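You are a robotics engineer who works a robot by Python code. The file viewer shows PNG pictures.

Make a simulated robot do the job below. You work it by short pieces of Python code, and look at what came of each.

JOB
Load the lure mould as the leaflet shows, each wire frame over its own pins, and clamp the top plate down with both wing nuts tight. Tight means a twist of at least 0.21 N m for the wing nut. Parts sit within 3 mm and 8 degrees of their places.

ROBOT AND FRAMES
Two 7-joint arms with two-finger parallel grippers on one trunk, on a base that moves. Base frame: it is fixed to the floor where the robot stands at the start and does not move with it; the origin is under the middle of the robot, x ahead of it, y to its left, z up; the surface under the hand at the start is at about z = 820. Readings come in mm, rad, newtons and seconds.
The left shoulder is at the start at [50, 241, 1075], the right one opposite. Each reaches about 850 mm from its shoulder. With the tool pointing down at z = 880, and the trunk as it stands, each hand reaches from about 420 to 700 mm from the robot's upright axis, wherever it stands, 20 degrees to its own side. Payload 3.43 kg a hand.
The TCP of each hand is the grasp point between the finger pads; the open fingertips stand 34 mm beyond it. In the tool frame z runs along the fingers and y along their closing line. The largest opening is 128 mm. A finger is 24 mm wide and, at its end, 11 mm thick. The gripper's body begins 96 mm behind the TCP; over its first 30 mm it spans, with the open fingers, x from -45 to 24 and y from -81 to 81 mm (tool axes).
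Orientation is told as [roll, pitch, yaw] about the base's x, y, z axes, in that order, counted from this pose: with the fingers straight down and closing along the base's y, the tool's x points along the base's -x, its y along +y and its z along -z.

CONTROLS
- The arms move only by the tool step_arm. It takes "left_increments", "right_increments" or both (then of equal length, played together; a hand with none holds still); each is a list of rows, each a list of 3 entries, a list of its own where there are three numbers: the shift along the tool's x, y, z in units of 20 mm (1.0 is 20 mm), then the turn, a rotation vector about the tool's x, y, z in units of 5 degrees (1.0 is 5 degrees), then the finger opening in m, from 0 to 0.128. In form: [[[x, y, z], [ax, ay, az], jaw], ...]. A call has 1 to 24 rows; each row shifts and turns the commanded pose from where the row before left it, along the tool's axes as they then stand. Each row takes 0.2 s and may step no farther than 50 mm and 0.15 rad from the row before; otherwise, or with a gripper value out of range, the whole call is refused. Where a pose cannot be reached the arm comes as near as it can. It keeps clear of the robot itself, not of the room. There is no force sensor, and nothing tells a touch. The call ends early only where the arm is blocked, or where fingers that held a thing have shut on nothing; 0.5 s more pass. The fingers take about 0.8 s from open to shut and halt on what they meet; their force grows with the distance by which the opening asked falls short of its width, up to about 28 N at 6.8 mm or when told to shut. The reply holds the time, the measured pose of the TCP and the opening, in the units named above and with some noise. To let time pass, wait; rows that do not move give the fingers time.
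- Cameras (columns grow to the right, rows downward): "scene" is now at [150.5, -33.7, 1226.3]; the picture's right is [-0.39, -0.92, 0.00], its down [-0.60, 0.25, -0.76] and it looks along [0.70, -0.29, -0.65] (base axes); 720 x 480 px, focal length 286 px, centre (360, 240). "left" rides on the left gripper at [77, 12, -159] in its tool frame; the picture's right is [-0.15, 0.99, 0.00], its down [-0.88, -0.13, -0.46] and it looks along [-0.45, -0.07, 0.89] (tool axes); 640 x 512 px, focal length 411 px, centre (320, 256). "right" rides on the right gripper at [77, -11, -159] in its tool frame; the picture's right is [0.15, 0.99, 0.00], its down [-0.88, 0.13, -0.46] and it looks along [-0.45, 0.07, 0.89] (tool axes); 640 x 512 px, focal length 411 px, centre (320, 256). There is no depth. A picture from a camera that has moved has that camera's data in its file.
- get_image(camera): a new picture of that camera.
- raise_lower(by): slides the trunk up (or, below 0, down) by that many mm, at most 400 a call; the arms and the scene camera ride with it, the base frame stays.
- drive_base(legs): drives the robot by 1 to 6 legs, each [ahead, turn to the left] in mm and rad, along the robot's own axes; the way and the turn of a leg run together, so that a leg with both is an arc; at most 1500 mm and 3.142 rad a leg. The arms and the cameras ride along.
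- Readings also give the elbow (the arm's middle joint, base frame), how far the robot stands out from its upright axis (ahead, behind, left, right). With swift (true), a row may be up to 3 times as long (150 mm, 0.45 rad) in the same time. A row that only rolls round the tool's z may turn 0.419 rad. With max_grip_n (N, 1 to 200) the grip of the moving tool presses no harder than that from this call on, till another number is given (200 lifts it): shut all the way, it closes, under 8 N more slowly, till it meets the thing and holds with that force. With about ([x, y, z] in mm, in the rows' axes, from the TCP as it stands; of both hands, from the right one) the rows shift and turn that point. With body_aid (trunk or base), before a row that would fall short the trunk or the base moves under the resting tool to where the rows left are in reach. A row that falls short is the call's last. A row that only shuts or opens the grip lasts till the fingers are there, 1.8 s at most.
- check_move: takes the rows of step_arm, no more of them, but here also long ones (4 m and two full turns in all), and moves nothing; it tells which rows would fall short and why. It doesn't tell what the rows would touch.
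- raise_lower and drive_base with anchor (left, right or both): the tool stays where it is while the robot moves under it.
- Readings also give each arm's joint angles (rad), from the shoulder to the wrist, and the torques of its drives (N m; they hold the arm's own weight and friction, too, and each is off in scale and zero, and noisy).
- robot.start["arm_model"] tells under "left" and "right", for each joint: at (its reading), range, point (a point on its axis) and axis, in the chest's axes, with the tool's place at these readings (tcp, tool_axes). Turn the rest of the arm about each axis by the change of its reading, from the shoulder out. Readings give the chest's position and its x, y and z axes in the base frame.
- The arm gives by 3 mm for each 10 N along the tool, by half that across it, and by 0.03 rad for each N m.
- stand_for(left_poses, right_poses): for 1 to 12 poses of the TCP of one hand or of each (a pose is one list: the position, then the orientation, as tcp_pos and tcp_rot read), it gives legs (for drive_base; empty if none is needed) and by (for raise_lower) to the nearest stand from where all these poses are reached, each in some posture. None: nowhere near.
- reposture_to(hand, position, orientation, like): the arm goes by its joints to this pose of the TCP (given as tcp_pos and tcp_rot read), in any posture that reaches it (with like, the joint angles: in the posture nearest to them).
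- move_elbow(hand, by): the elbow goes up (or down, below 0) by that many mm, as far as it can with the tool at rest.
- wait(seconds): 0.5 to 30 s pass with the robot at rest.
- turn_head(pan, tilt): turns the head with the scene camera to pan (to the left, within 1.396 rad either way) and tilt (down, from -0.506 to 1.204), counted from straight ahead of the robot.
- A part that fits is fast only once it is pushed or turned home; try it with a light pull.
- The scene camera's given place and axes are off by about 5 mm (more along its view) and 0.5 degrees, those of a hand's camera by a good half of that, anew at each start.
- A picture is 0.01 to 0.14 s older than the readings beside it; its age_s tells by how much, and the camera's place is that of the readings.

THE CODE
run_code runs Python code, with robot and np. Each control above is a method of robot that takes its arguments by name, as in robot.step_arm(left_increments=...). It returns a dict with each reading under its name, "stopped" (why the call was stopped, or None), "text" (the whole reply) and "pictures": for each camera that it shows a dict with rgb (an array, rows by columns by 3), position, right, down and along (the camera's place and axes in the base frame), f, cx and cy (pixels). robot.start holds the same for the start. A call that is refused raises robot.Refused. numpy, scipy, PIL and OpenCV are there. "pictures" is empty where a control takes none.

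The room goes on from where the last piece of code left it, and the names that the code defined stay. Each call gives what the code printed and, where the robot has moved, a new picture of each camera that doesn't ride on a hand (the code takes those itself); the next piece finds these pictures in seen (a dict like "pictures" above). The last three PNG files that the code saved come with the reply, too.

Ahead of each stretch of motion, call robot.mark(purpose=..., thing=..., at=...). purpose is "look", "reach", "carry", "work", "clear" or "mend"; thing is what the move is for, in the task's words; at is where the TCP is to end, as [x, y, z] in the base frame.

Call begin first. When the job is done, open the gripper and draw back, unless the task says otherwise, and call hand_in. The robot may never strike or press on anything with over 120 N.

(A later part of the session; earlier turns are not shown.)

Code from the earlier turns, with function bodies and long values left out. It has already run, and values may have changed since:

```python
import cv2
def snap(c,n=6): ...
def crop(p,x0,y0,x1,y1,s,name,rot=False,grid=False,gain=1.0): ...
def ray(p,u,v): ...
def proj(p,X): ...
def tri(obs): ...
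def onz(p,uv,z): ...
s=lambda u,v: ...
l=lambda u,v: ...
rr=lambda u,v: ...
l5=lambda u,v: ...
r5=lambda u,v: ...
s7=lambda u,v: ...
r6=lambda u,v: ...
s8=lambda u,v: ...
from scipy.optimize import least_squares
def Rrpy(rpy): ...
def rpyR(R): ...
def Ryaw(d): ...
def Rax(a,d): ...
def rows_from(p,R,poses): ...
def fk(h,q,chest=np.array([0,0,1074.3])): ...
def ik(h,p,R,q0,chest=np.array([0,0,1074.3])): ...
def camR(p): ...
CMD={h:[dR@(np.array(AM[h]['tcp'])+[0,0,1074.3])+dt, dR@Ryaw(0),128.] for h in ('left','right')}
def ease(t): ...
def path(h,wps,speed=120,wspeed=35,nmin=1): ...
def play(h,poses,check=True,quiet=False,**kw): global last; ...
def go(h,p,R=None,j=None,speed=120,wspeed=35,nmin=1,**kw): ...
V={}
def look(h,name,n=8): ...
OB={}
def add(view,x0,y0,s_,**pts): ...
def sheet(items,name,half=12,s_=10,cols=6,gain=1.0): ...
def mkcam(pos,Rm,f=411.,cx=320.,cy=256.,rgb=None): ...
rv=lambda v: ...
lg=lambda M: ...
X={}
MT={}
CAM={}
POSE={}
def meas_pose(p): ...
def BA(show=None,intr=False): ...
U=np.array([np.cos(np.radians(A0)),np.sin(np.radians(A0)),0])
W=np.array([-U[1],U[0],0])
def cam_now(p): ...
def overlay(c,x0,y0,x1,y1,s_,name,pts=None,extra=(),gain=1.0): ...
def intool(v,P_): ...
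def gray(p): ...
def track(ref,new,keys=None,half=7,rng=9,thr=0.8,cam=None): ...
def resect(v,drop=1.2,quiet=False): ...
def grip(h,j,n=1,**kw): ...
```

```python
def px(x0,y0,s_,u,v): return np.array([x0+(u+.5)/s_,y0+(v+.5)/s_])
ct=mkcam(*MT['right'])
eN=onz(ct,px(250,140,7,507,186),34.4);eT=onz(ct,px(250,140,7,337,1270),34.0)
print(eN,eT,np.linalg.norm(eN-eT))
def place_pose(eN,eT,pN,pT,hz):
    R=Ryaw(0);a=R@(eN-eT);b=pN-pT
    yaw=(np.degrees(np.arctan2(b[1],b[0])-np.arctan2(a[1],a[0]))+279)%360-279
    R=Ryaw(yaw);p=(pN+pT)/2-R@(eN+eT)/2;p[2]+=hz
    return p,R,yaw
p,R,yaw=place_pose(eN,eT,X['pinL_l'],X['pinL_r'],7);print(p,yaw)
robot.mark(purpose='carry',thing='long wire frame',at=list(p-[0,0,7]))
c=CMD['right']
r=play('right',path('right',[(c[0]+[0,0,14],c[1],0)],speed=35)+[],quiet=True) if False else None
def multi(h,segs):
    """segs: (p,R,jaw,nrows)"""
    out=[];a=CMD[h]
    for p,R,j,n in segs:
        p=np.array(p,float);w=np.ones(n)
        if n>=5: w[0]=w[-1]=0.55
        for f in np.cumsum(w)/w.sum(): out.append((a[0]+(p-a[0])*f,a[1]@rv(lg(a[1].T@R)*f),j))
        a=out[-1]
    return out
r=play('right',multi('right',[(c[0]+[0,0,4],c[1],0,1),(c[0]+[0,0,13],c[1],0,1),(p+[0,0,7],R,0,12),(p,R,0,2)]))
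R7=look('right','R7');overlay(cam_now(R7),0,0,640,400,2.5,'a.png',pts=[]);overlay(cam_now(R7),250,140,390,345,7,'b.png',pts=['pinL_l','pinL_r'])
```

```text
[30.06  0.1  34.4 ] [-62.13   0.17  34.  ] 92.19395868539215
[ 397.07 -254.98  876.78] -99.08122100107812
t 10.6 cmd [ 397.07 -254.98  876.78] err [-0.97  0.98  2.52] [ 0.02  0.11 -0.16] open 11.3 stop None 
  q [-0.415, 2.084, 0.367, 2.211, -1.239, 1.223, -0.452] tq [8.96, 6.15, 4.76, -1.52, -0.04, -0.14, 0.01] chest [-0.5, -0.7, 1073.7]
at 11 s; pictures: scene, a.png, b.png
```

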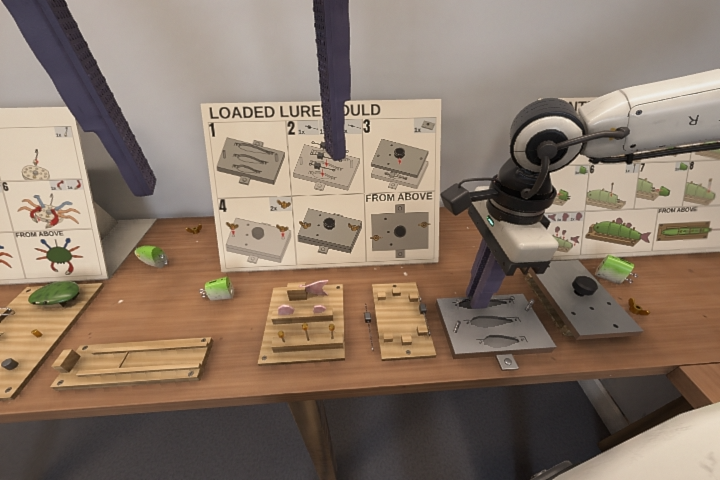

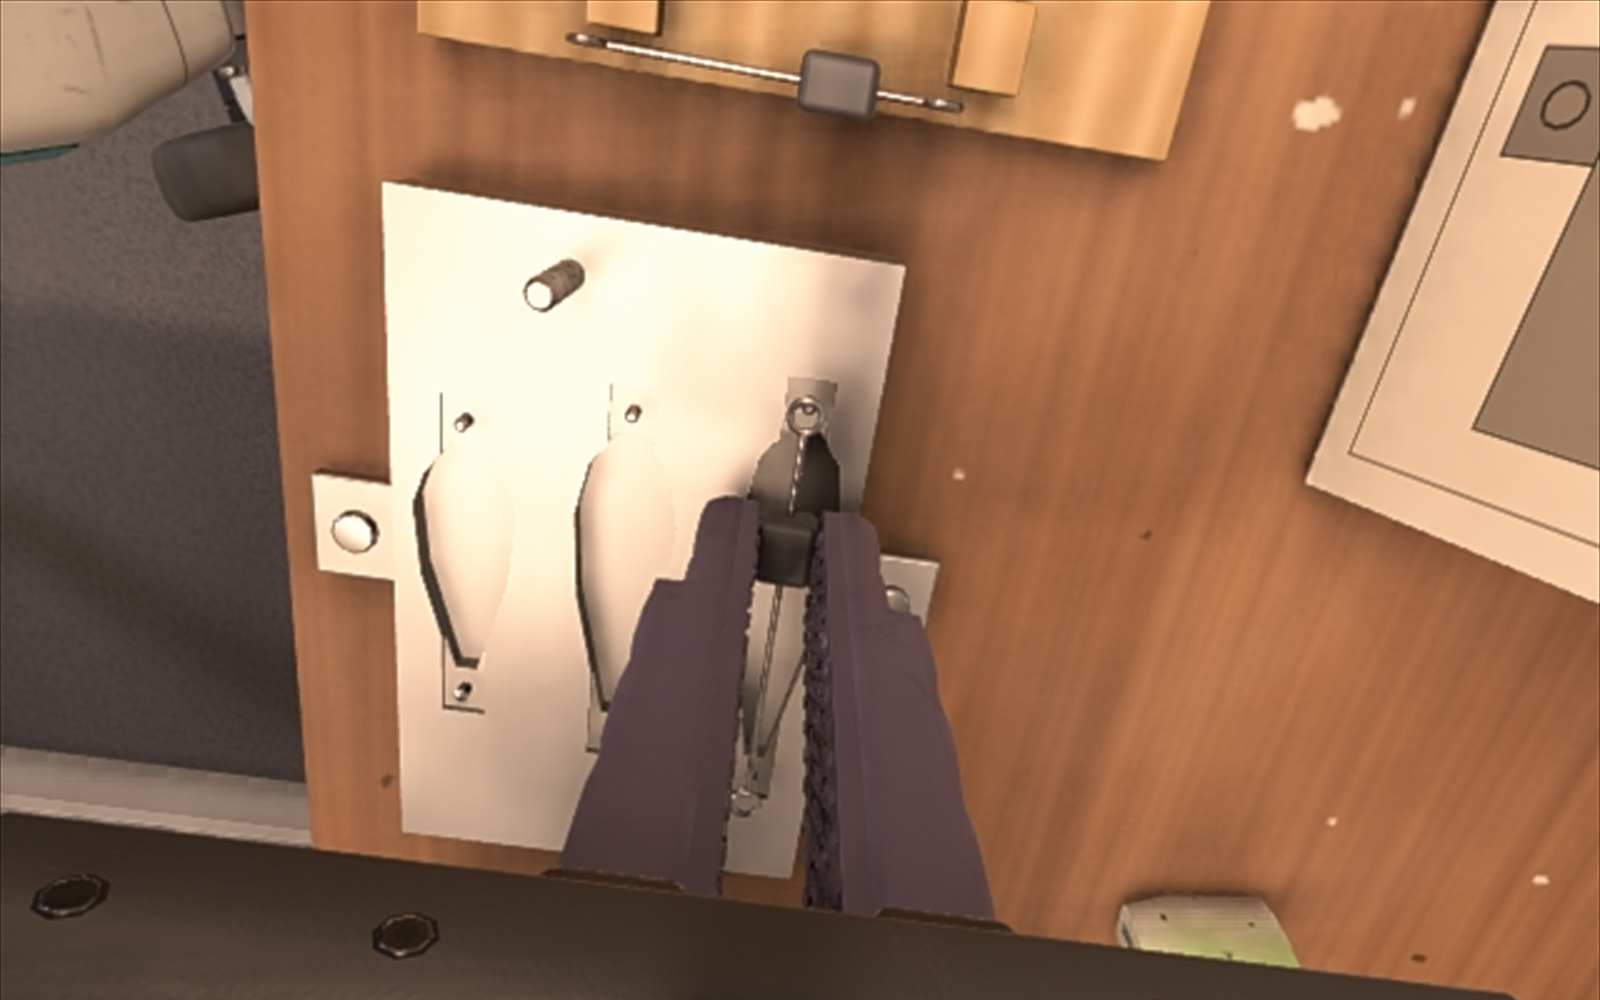

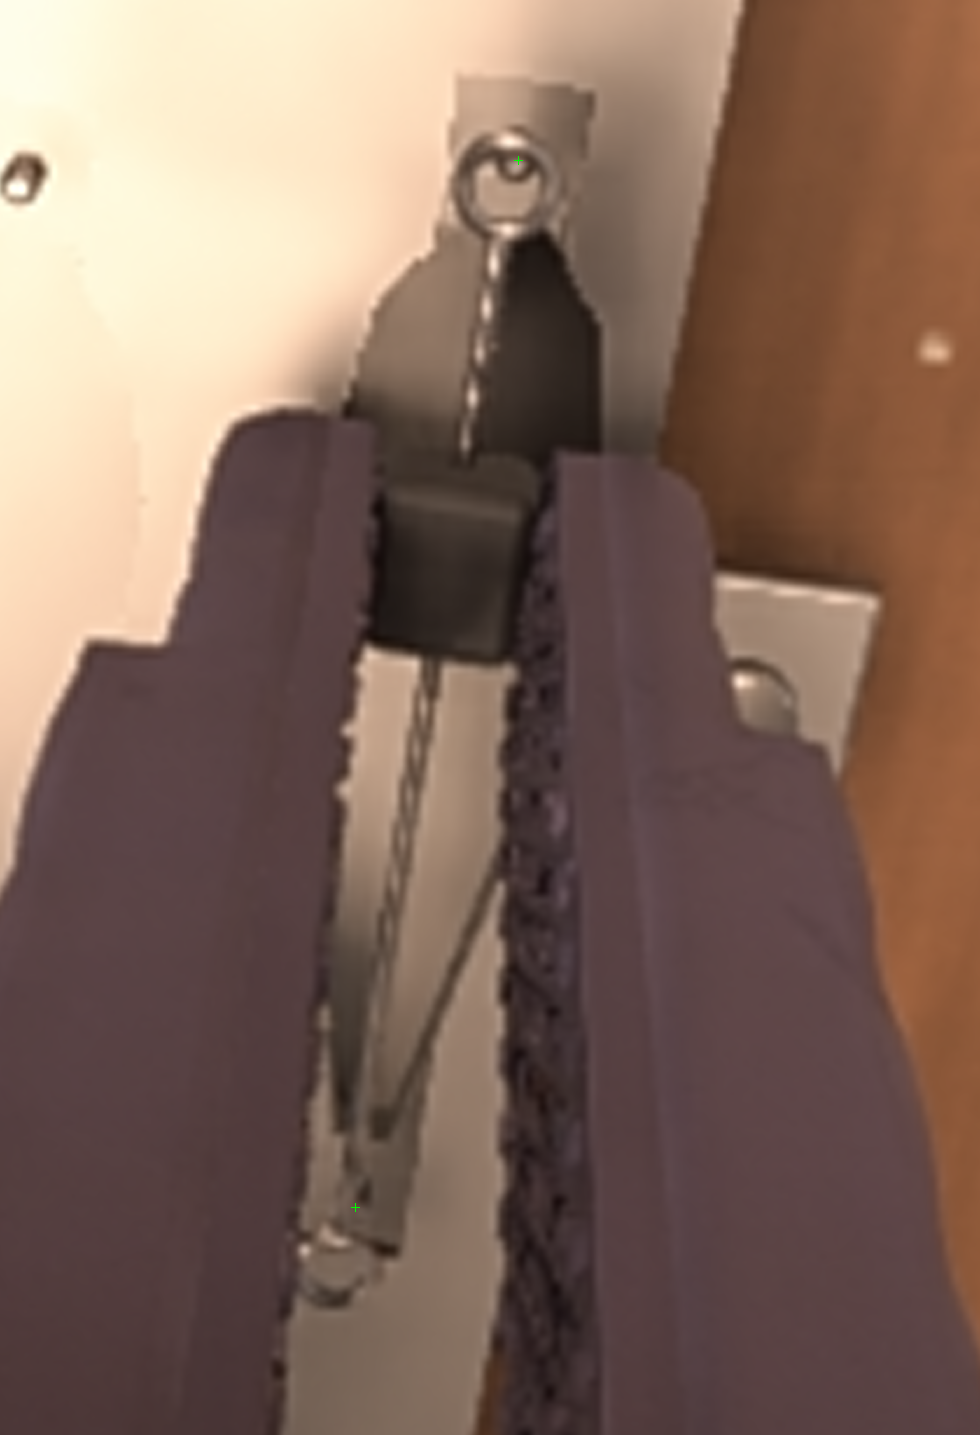

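```python
add('R7',0,0,2.5,mould_nl=(383,182),mould_fl=(905,266),mould_nr=(402,831),mould_fr=(791,878),pinS_l=(463,422),pinM_l=(633,413),pinS_r=(463,691),stud_l_top=(539,294),tab_near=(352.5,531.5),sp2=(958.5,474),sp3=(387,780),sp4=(1146,535),sp5=(1316,114),rack_nr=(417,31),rack_fr=(1165,160),S_eye_near=(585,39.5),S_eye_far=(943,105),S_wt_top=(839,84))
sheet([(k,R7,uv) for (v,k),uv in OB.items() if v=='R7']+[('pinL_r',R7,proj(cam_now(R7),X['pinL_r']))],'a.png',half=10,s_=12)
BA(show=['L_','pin','S_','mould','sp1','stud'])
resect('R6')
def eyes_tool(uvN,uvT,zN,zT):
    ct=mkcam(*MT['right']);return onz(ct,uvN,zN),onz(ct,uvT,zT)
eN,eT=eyes_tool(px(250,140,7,507,184),px(250,140,7,337,1269),intool('R6',X['L_eye_near'])[2],intool('R6',X['L_eye_far'])[2])
def offs(v,pN,pT):
    p,R=POSE[v];a=p+R@eN-pN;b=p+R@eT-pT
    print('nose u,v,z',np.array([a@U,a@W,a[2]]),'tail',np.array([b@U,b@W,b[2]]),'tip above mould %.2f'%((p+R@[0,0,34])[2]-X['mould_nl'][2]));return a,b
print(eN,eT);offs('R7',X['pinL_l'],X['pinL_r'])
```

```text
cost 217.8341409879435 437 mount [ 4.02  2.77 -3.05  0.55  0.55 -1.23  0.88  1.99  0.43 -0.53 -0.19  0.89  0.28  0.76  0.02 -0.01] 
 sd [0.3  0.26 0.56 0.2  0.21 0.21 0.44 0.45 0.59 0.36 0.38 0.25 0.07 0.14 0.3  0.1 ]
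L0 d [-0.11  0.05  0.23 -0.07 -0.01  0.13] rms 0.20 stud_r_top [-0.56  0.64]
R0 d [ 0.21  0.07  0.14  0.06 -0.14  0.17] rms 0.20 stud_r_top [-0.01  0.67]
R1 d [-0.49 -0.03  0.04  0.02  0.21  0.02] rms 0.19 S_eye_near [ 0.02 -0.53]
R2 d [ 0.14  0.43 -0.92  0.04  0.06  0.12] rms 0.18 pinL_l [ 0.54 -0.06] vs cmd [-0.7  -0.45 -1.15] [0.01 0.13 0.25]
R3 d [ 0.04  0.59  0.72 -0.08 -0.24 -0.02] rms 0.18 stud_l_top [ 0.27 -0.41] vs cmd [-0.49  0.3   0.4 ] [ 0.01 -0.26  0.09]
R4 d [-0.47  0.19  0.18  0.11 -0.03 -0.06] rms 0.13 pinM_l [-0.34 -0.42] vs cmd [1.33 0.22 1.54] [0.17 0.2  0.22]
R5 d [ 0.19 -0.8  -0.37 -0.05  0.16 -0.24] rms 0.11 L_wt_top [0.15 0.27] vs cmd [0.79 0.35 1.86] [0.21 0.22 0.18]
R6 d [ 0.18 -0.67 -0.4   0.04  0.07 -0.21] rms 0.12 tab_far [-0.04 -0.29] vs cmd [0.77 0.42 1.82] [0.16 0.2  0.19]
R7 d [ 0.23 -0.01  0.25 -0.06  0.06  0.1 ] rms 0.18 mould_nl [-0.31 -0.6 ] vs cmd [-0.6   0.53  2.92] [-0.01  0.09 -0.07]
S0 d [ 0.35  2.64 -1.35 -0.45 -0.51 -1.45] rms 0.18 S_eye_far [ 0.54 -0.16]
L_eye_near [ 361.35 -123.61  838.74] [0.27 0.21 0.73]
L_eye_far [ 452.16 -138.09  838.74] [0.39 0.23 0.74]
L_wt_top [ 388.28 -127.74  842.68] [0.29 0.21 0.73]
S_eye_near [ 362.99 -160.85  834.4 ] [0.25 0.2  0.68]
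S_eye_far [ 426.15 -171.43  834.62] [0.29 0.22 0.77]
S_wt_top [ 407.16 -168.22  838.46] [0.28 0.22 0.76]
pinS_r [ 321.69 -291.09  835.76] [0.27 0.24 0.64]
pinS_l [ 331.55 -228.11  835.77] [0.24 0.21 0.64]
pinM_r [ 354.01 -303.43  835.75] [0.3  0.26 0.64]
pinM_l [ 366.36 -226.4   835.75] [0.25 0.21 0.64]
pinL_r [ 387.31 -315.88  835.74] [0.31 0.27 0.64]
mould_nr [ 300.09 -331.35  835.61] [0.29 0.27 0.65]
mould_nl [ 323.6  -183.08  835.61] [0.24 0.2  0.64]
mould_fr [ 396.77 -346.56  835.62] [0.31 0.28 0.65]
stud_l_base [ 356.38 -199.68  838.13] [0.34 0.31 0.87]
stud_l_top [ 356.45 -199.58  861.11] [0.25 0.2  0.65]
stud_r_base [ 365.8  -330.19  836.75] [0.38 0.36 0.88]
stud_r_top [ 365.84 -330.43  861.05] [0.31 0.27 0.66]
mould_fl [ 420.23 -198.58  835.64] [0.27 0.21 0.65]
sp1 [ 418.6  -296.47  819.9 ] [0.29 0.26 0.66]
pinL_l [ 401.72 -224.83  835.67] [0.27 0.22 0.64]
R6 14 rms 0.17 pose [ 391.29 -128.2   872.91] [ 0.12  0.23 -8.96] vs meas [ 0.19 -0.68 -0.42] vs cmd [0.78 0.41 1.81] [0.15 0.2  0.19]
[30.24  0.06 34.29] [-61.98   0.16  33.92]
nose u,v,z [-0.47  0.14  9.73] tail [-0.61  0.1  10.06] tip above mould 10.09
at 11 s; pictures: a.png
```

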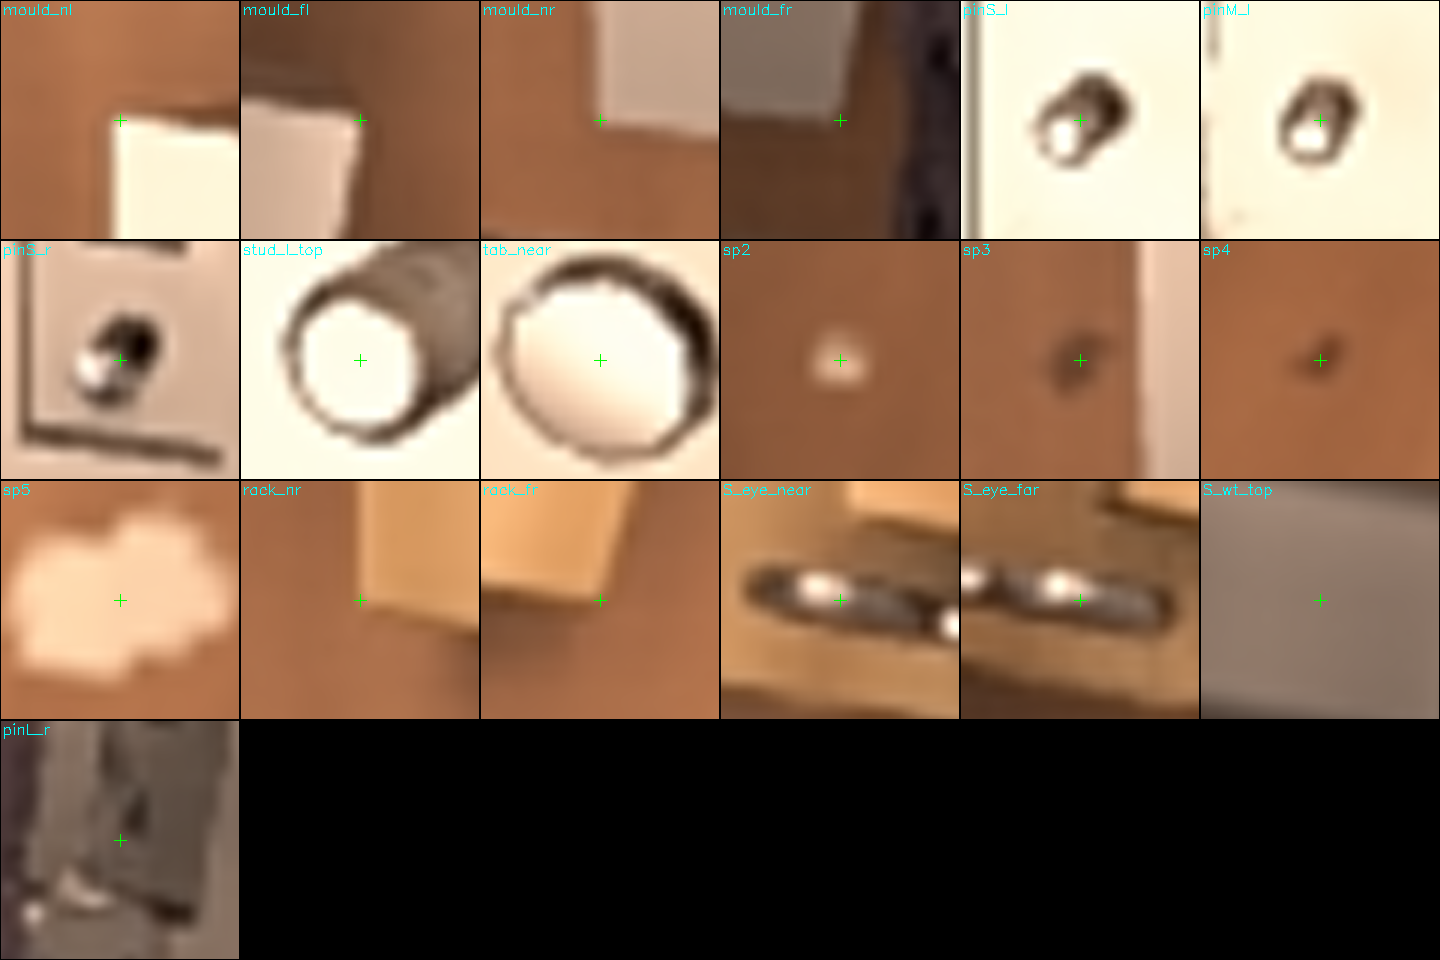

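```python
def sync(v):
    h=V[v]['hand'];CMD[h][0]=POSE[v][0].copy();CMD[h][1]=POSE[v][1].copy()
sync('R7')
p,R,yaw=place_pose(eN,eT,X['pinL_l'],X['pinL_r'],3.3)
r=go('right',p,R,nmin=3)
R8=look('right','R8');track('R7','R8');resect('R8');offs('R8',X['pinL_l'],X['pinL_r'])
overlay(CAM['R8'],250,140,390,345,7,'b.png',pts=['pinL_l','pinL_r'])
```

```text
t 11.6 cmd [ 396.91 -254.66  873.11] err [-0.31 -0.54 -2.41] [-0.1   0.13 -0.  ] open 11.3 stop None 
  q [-0.436, 2.086, 0.36, 2.215, -1.26, 1.201, -0.447] tq [8.32, 5.58, 4.87, -2.28, 0.04, -0.12, -0.07] chest [-0.5, -0.7, 1073.7]
dropped [('mould_nr', np.float64(1.5))]
R8 16 rms 0.34 pose [ 396.98 -254.9   871.44] [ -0.05  -0.06 -99.07] vs meas [ 0.45  0.8  -0.08] vs cmd [ 0.08 -0.23 -1.67] [-0.05  0.06 -0.01]
nose u,v,z [ 0.09 -0.24  1.46] tail [ 0.08 -0.27  1.84] tip above mould 1.83
at 12 s; pictures: scene, b.png
```

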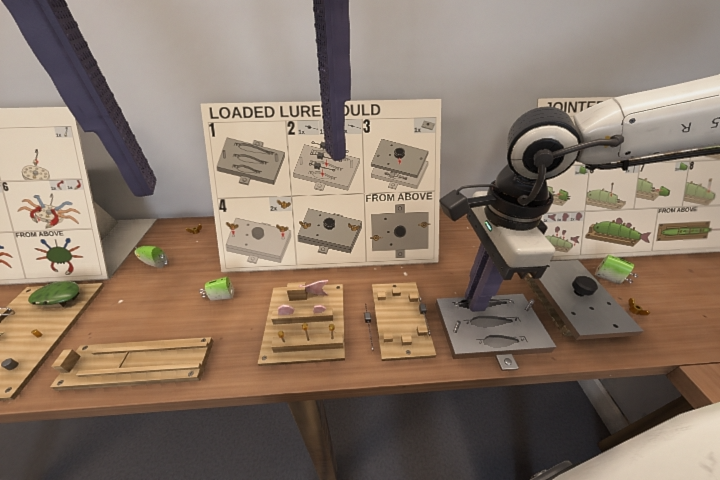

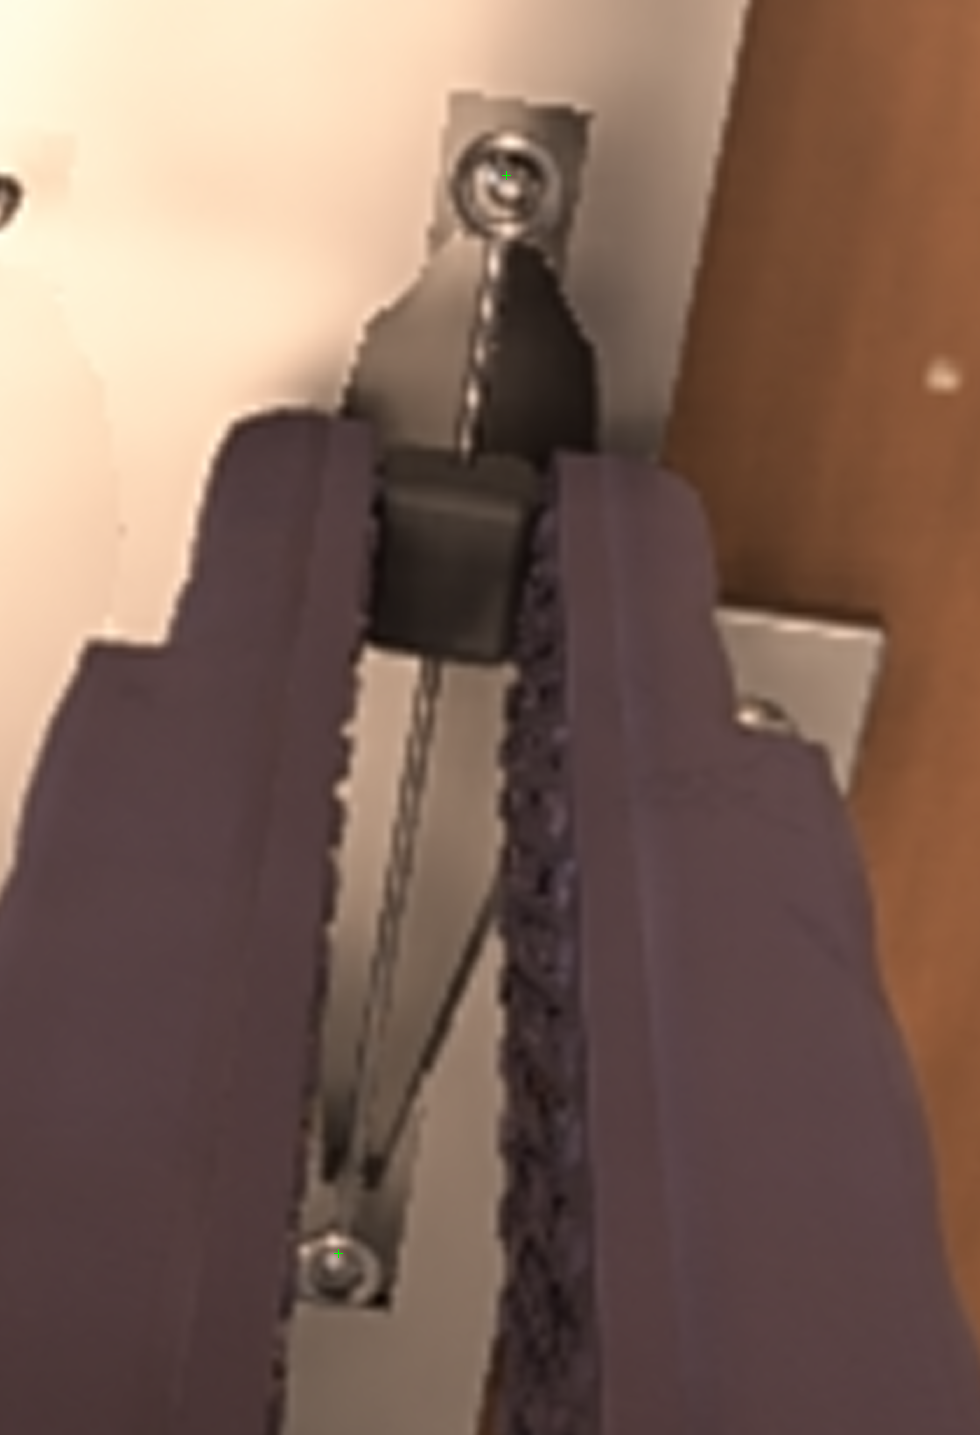

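```python
sync('R8')
p,R,yaw=place_pose(eN,eT,X['pinL_l'],X['pinL_r'],-0.5)
r=go('right',p,CMD['right'][1],nmin=2)
R9=look('right','R9');track('R7','R9');resect('R9');offs('R9',X['pinL_l'],X['pinL_r'])
overlay(CAM['R9'],250,140,390,345,7,'b.png',pts=['pinL_l','pinL_r'])
```

```text
t 12.1 cmd [ 396.91 -254.66  869.31] err [-0.51  0.06  0.59] [0.07 0.05 0.  ] open 11.3 stop None 
  q [-0.436, 2.084, 0.358, 2.218, -1.264, 1.199, -0.443] tq [8.74, 5.7, 4.5, -1.34, 0.27, 0.02, -0.06] chest [-0.5, -0.7, 1073.7]
R9 18 rms 0.36 pose [ 396.47 -254.76  870.61] [ -0.05   0.02 -99.09] vs meas [-0.12 -0.23  0.37] vs cmd [-0.44 -0.1   1.3 ] [ 0.08 -0.02 -0.02]
nose u,v,z [-0.43 -0.13  0.66] tail [-0.48 -0.17  0.93] tip above mould 1.00
at 12 s; pictures: scene, b.png
```

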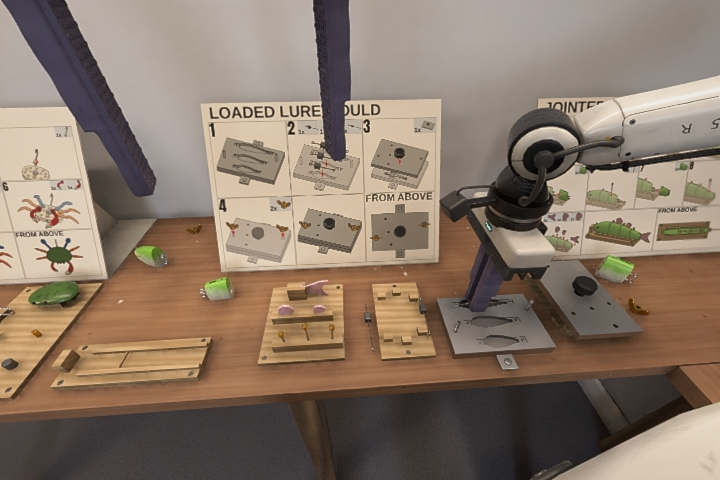

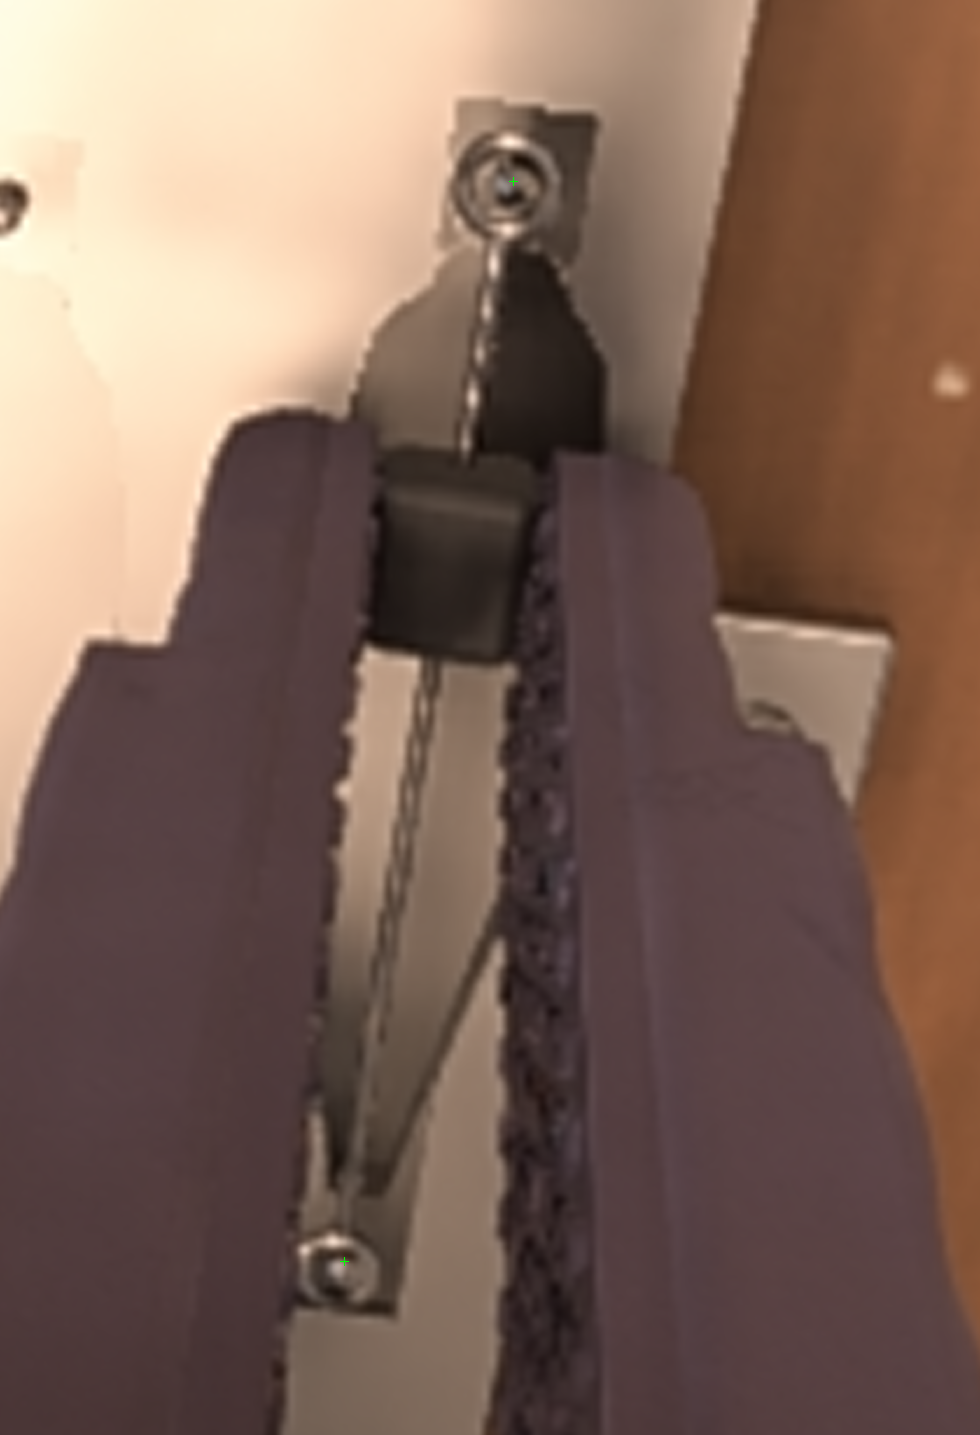

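```python
sync('R9')
r=go('right',CMD['right'][0]+0.3*U+[0,0,-1.0])
R10=look('right','R10');track('R7','R10');resect('R10');a,b=offs('R10',X['pinL_l'],X['pinL_r'])
overlay(CAM['R10'],250,140,390,345,7,'a.png',pts=[])
if np.abs(a[:2]).max()<1 and a[2]<1:
    robot.mark(purpose='clear',thing='long wire frame',at=list(CMD['right'][0]+[0,0,30]))
    r=grip('right',20)
    R11=look('right','R11');track('R7','R11');resect('R11')
    overlay(CAM['R11'],250,140,390,345,7,'b.png',pts=[])
```

```text
t 12.6 cmd [ 396.76 -254.81  869.61] err [-0.26  0.41  0.29] [-0.1   0.2   0.03] open 11.3 stop None 
  q [-0.443, 2.089, 0.361, 2.213, -1.26, 1.197, -0.445] tq [7.19, 6.01, 4.39, -1.57, -0.08, -0.9, 0.01] chest [0.3, 0.1, 1074.2]
R10 18 rms 0.40 pose [ 396.51 -254.54  870.6 ] [ -0.1   -0.08 -99.08] vs meas [-0.12 -0.23  0.34] vs cmd [-0.25  0.27  0.99] [-0.09  0.07  0.01]
nose u,v,z [-0.46  0.03  0.6 ] tail [-0.49 -0.    1.03] tip above mould 0.98
t 13.3 cmd [ 396.76 -254.81  869.61] err [-0.76  0.81  0.29] [-0.1   0.2   0.03] open 19.8 stop None 
  q [-0.454, 2.073, 0.377, 2.217, -1.269, 1.211, -0.438] tq [7.26, 6.65, 4.25, -2.71, -0.54, -0.65, -0.01] chest [0.4, 0.3, 1074.6]
dropped [('S_wt_top', np.float64(1.5))]
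R11 17 rms 0.29 pose [ 395.54 -254.09  870.65] [ -0.17  -0.08 -99.06] vs meas [-0.48 -0.11  0.43] vs cmd [-1.22  0.71  1.04] [-0.08  0.13  0.04]
at 13 s; pictures: scene, a.png, b.png
```

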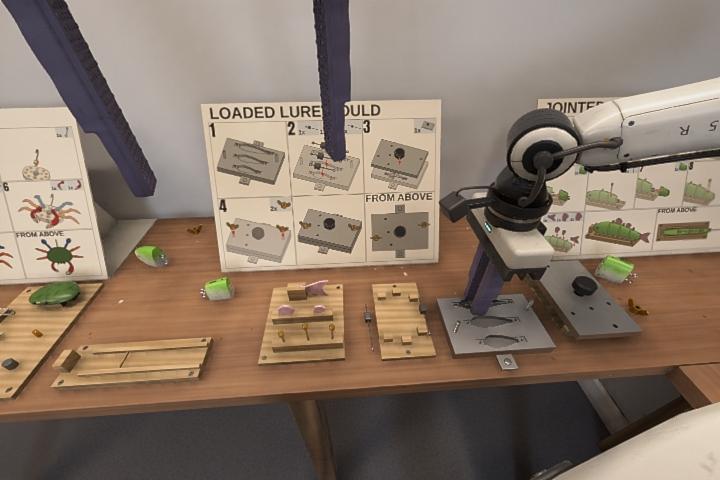

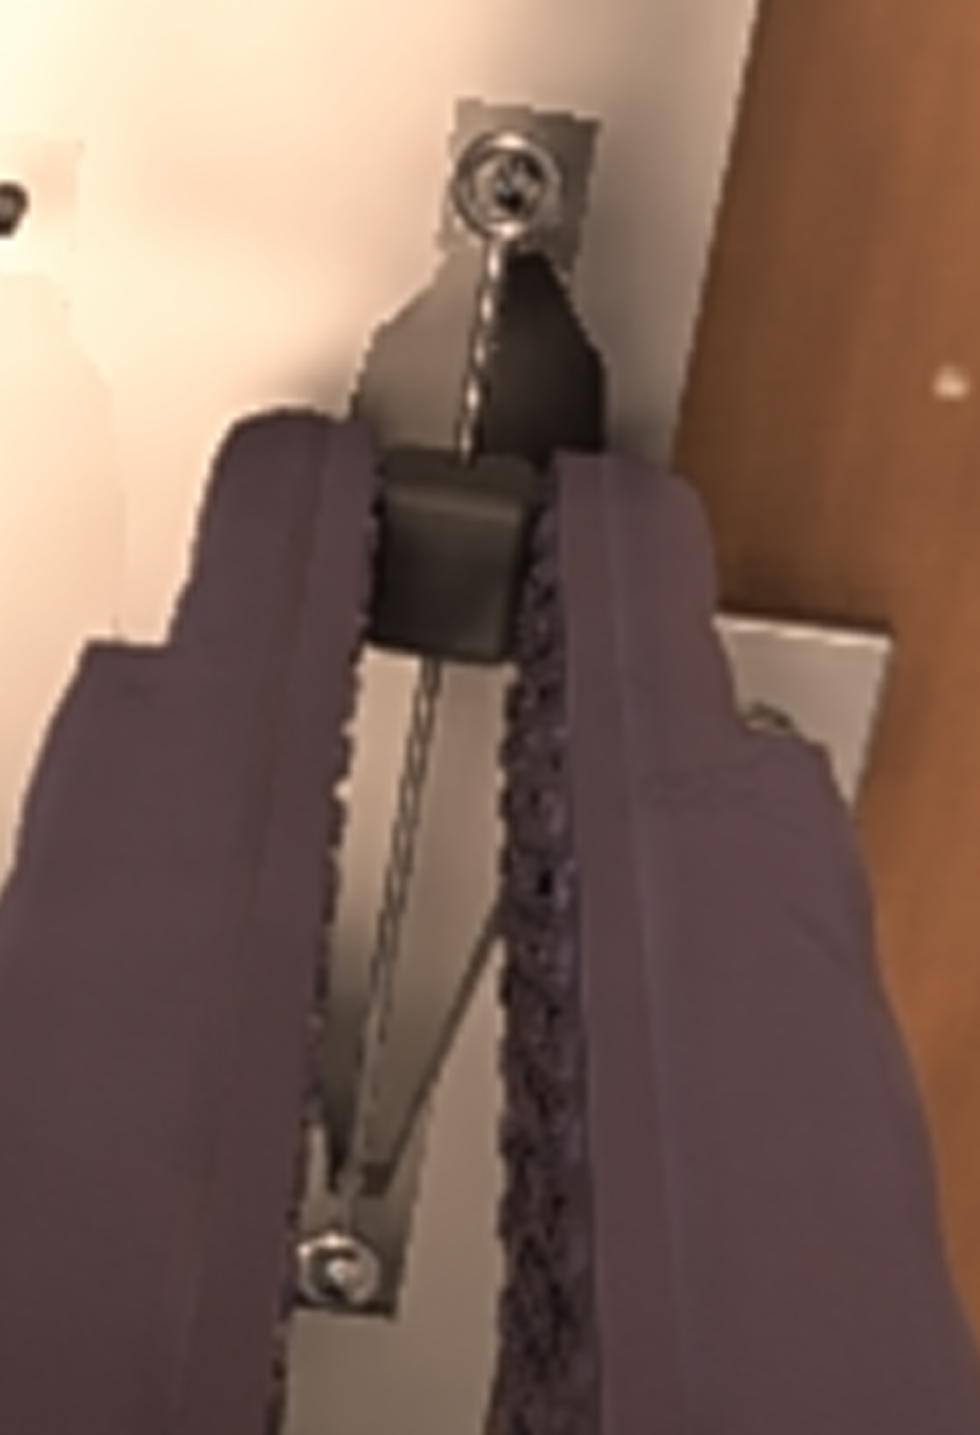

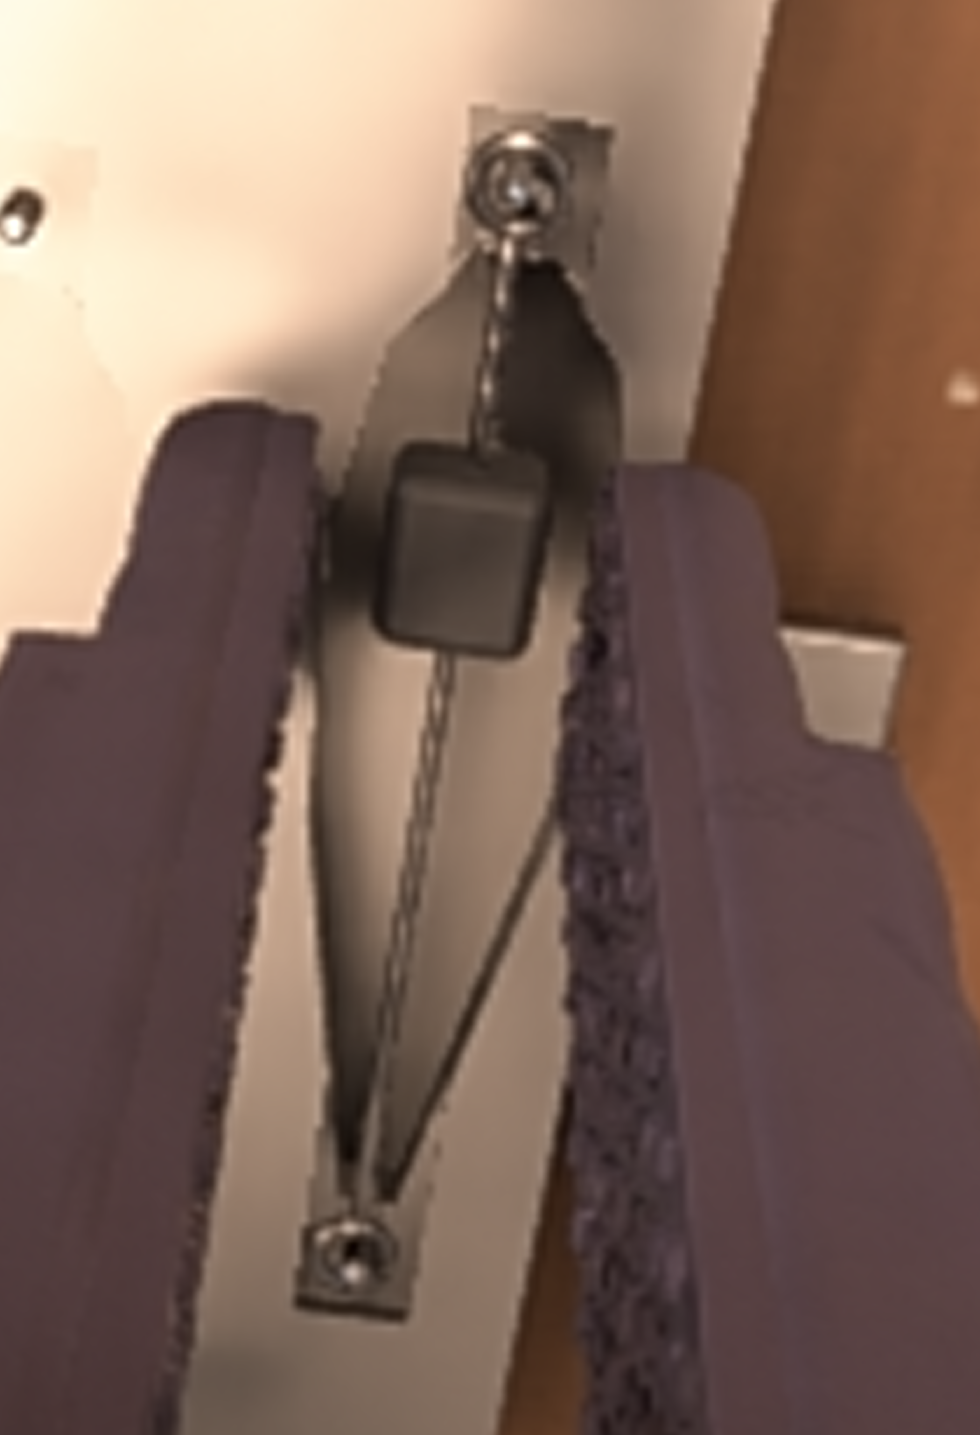

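```python
TIPZ=35.0
mT,mN=X['M_eye_near'],X['M_eye_far']
dM=mN-mT;dM[2]=0;dM/=np.linalg.norm(dM);nM=np.array([-dM[1],dM[0],0]);yawM=np.degrees(np.arctan2(dM[1],dM[0]))
wM=mN+0.3*(mT-mN)
print(wM,X['M_wt_top'],yawM,(X['M_wt_top']-wM)@nM,'rack edge',(X['rack_nl']-wM)@W,X['rack_nl'])
for uv in ((1275,373),(1087,903)): q=onz(CAM['R4'],np.array(uv)/2.5,827.5);print('rack2',(q-wM)@U,(q-wM)@W)
for uv in ((1238,520),(1228,708),(1248,660)): q=onz(CAM['R4'],np.array(uv)/2.5,827.5);print('bars',(q-wM)@U,(q-wM)@W)
wM=wM+nM*((X['M_wt_top']-wM)@nM)/2
RM=Ryaw(yawM-180)
s0=wM+nM*(10-4-2.5)-dM*2;s0[2]=819.8+9.6+TIPZ
c=CMD['right']
robot.mark(purpose='reach',thing='medium wire frame',at=list(s0))
up=lambda p,z:np.array([p[0],p[1],z],float)
r=play('right',multi('right',[(c[0]+[0,0,7],c[1],20,1),(c[0]+[0,0,17],c[1],20,1),(up(s0,886),RM,20,12),(up(s0,872),RM,20,1),(s0,RM,20,2)]))
R12=look('right','R12');c_=cam_now(R12)
overlay(c_,0,0,640,400,2.5,'a.png');overlay(c_,250,140,390,345,7,'b.png',pts=[])
```

```text
[417.24 -78.09 826.06] [416.42 -78.08 831.41] -6.317054712510916 -0.07972531647041393 rack edge -13.778613166496271 [344.21 -80.35 827.57]
rack2 -67.10116030131117 38.820213487146106
rack2 71.75944578525245 39.753441179765666
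bars -35.93369108760995 42.25260878100477
bars 9.351208871758356 56.0822087285891
bars -3.6354673198937255 56.272967605780096
t 17.2 cmd [415.63 -74.43 864.4 ] err [ 0.57 -1.37 -1.6 ] [ 0.05 -0.06  0.1 ] open 20.4 stop None 
  q [-0.974, 2.56, 0.946, 2.018, -1.21, 1.143, 1.485] tq [12.65, 0.64, 4.64, -1.81, -0.09, -0.18, 0.05] chest [0.8, 0.0, 1074.4]
at 17 s; pictures: scene, a.png, b.png
```

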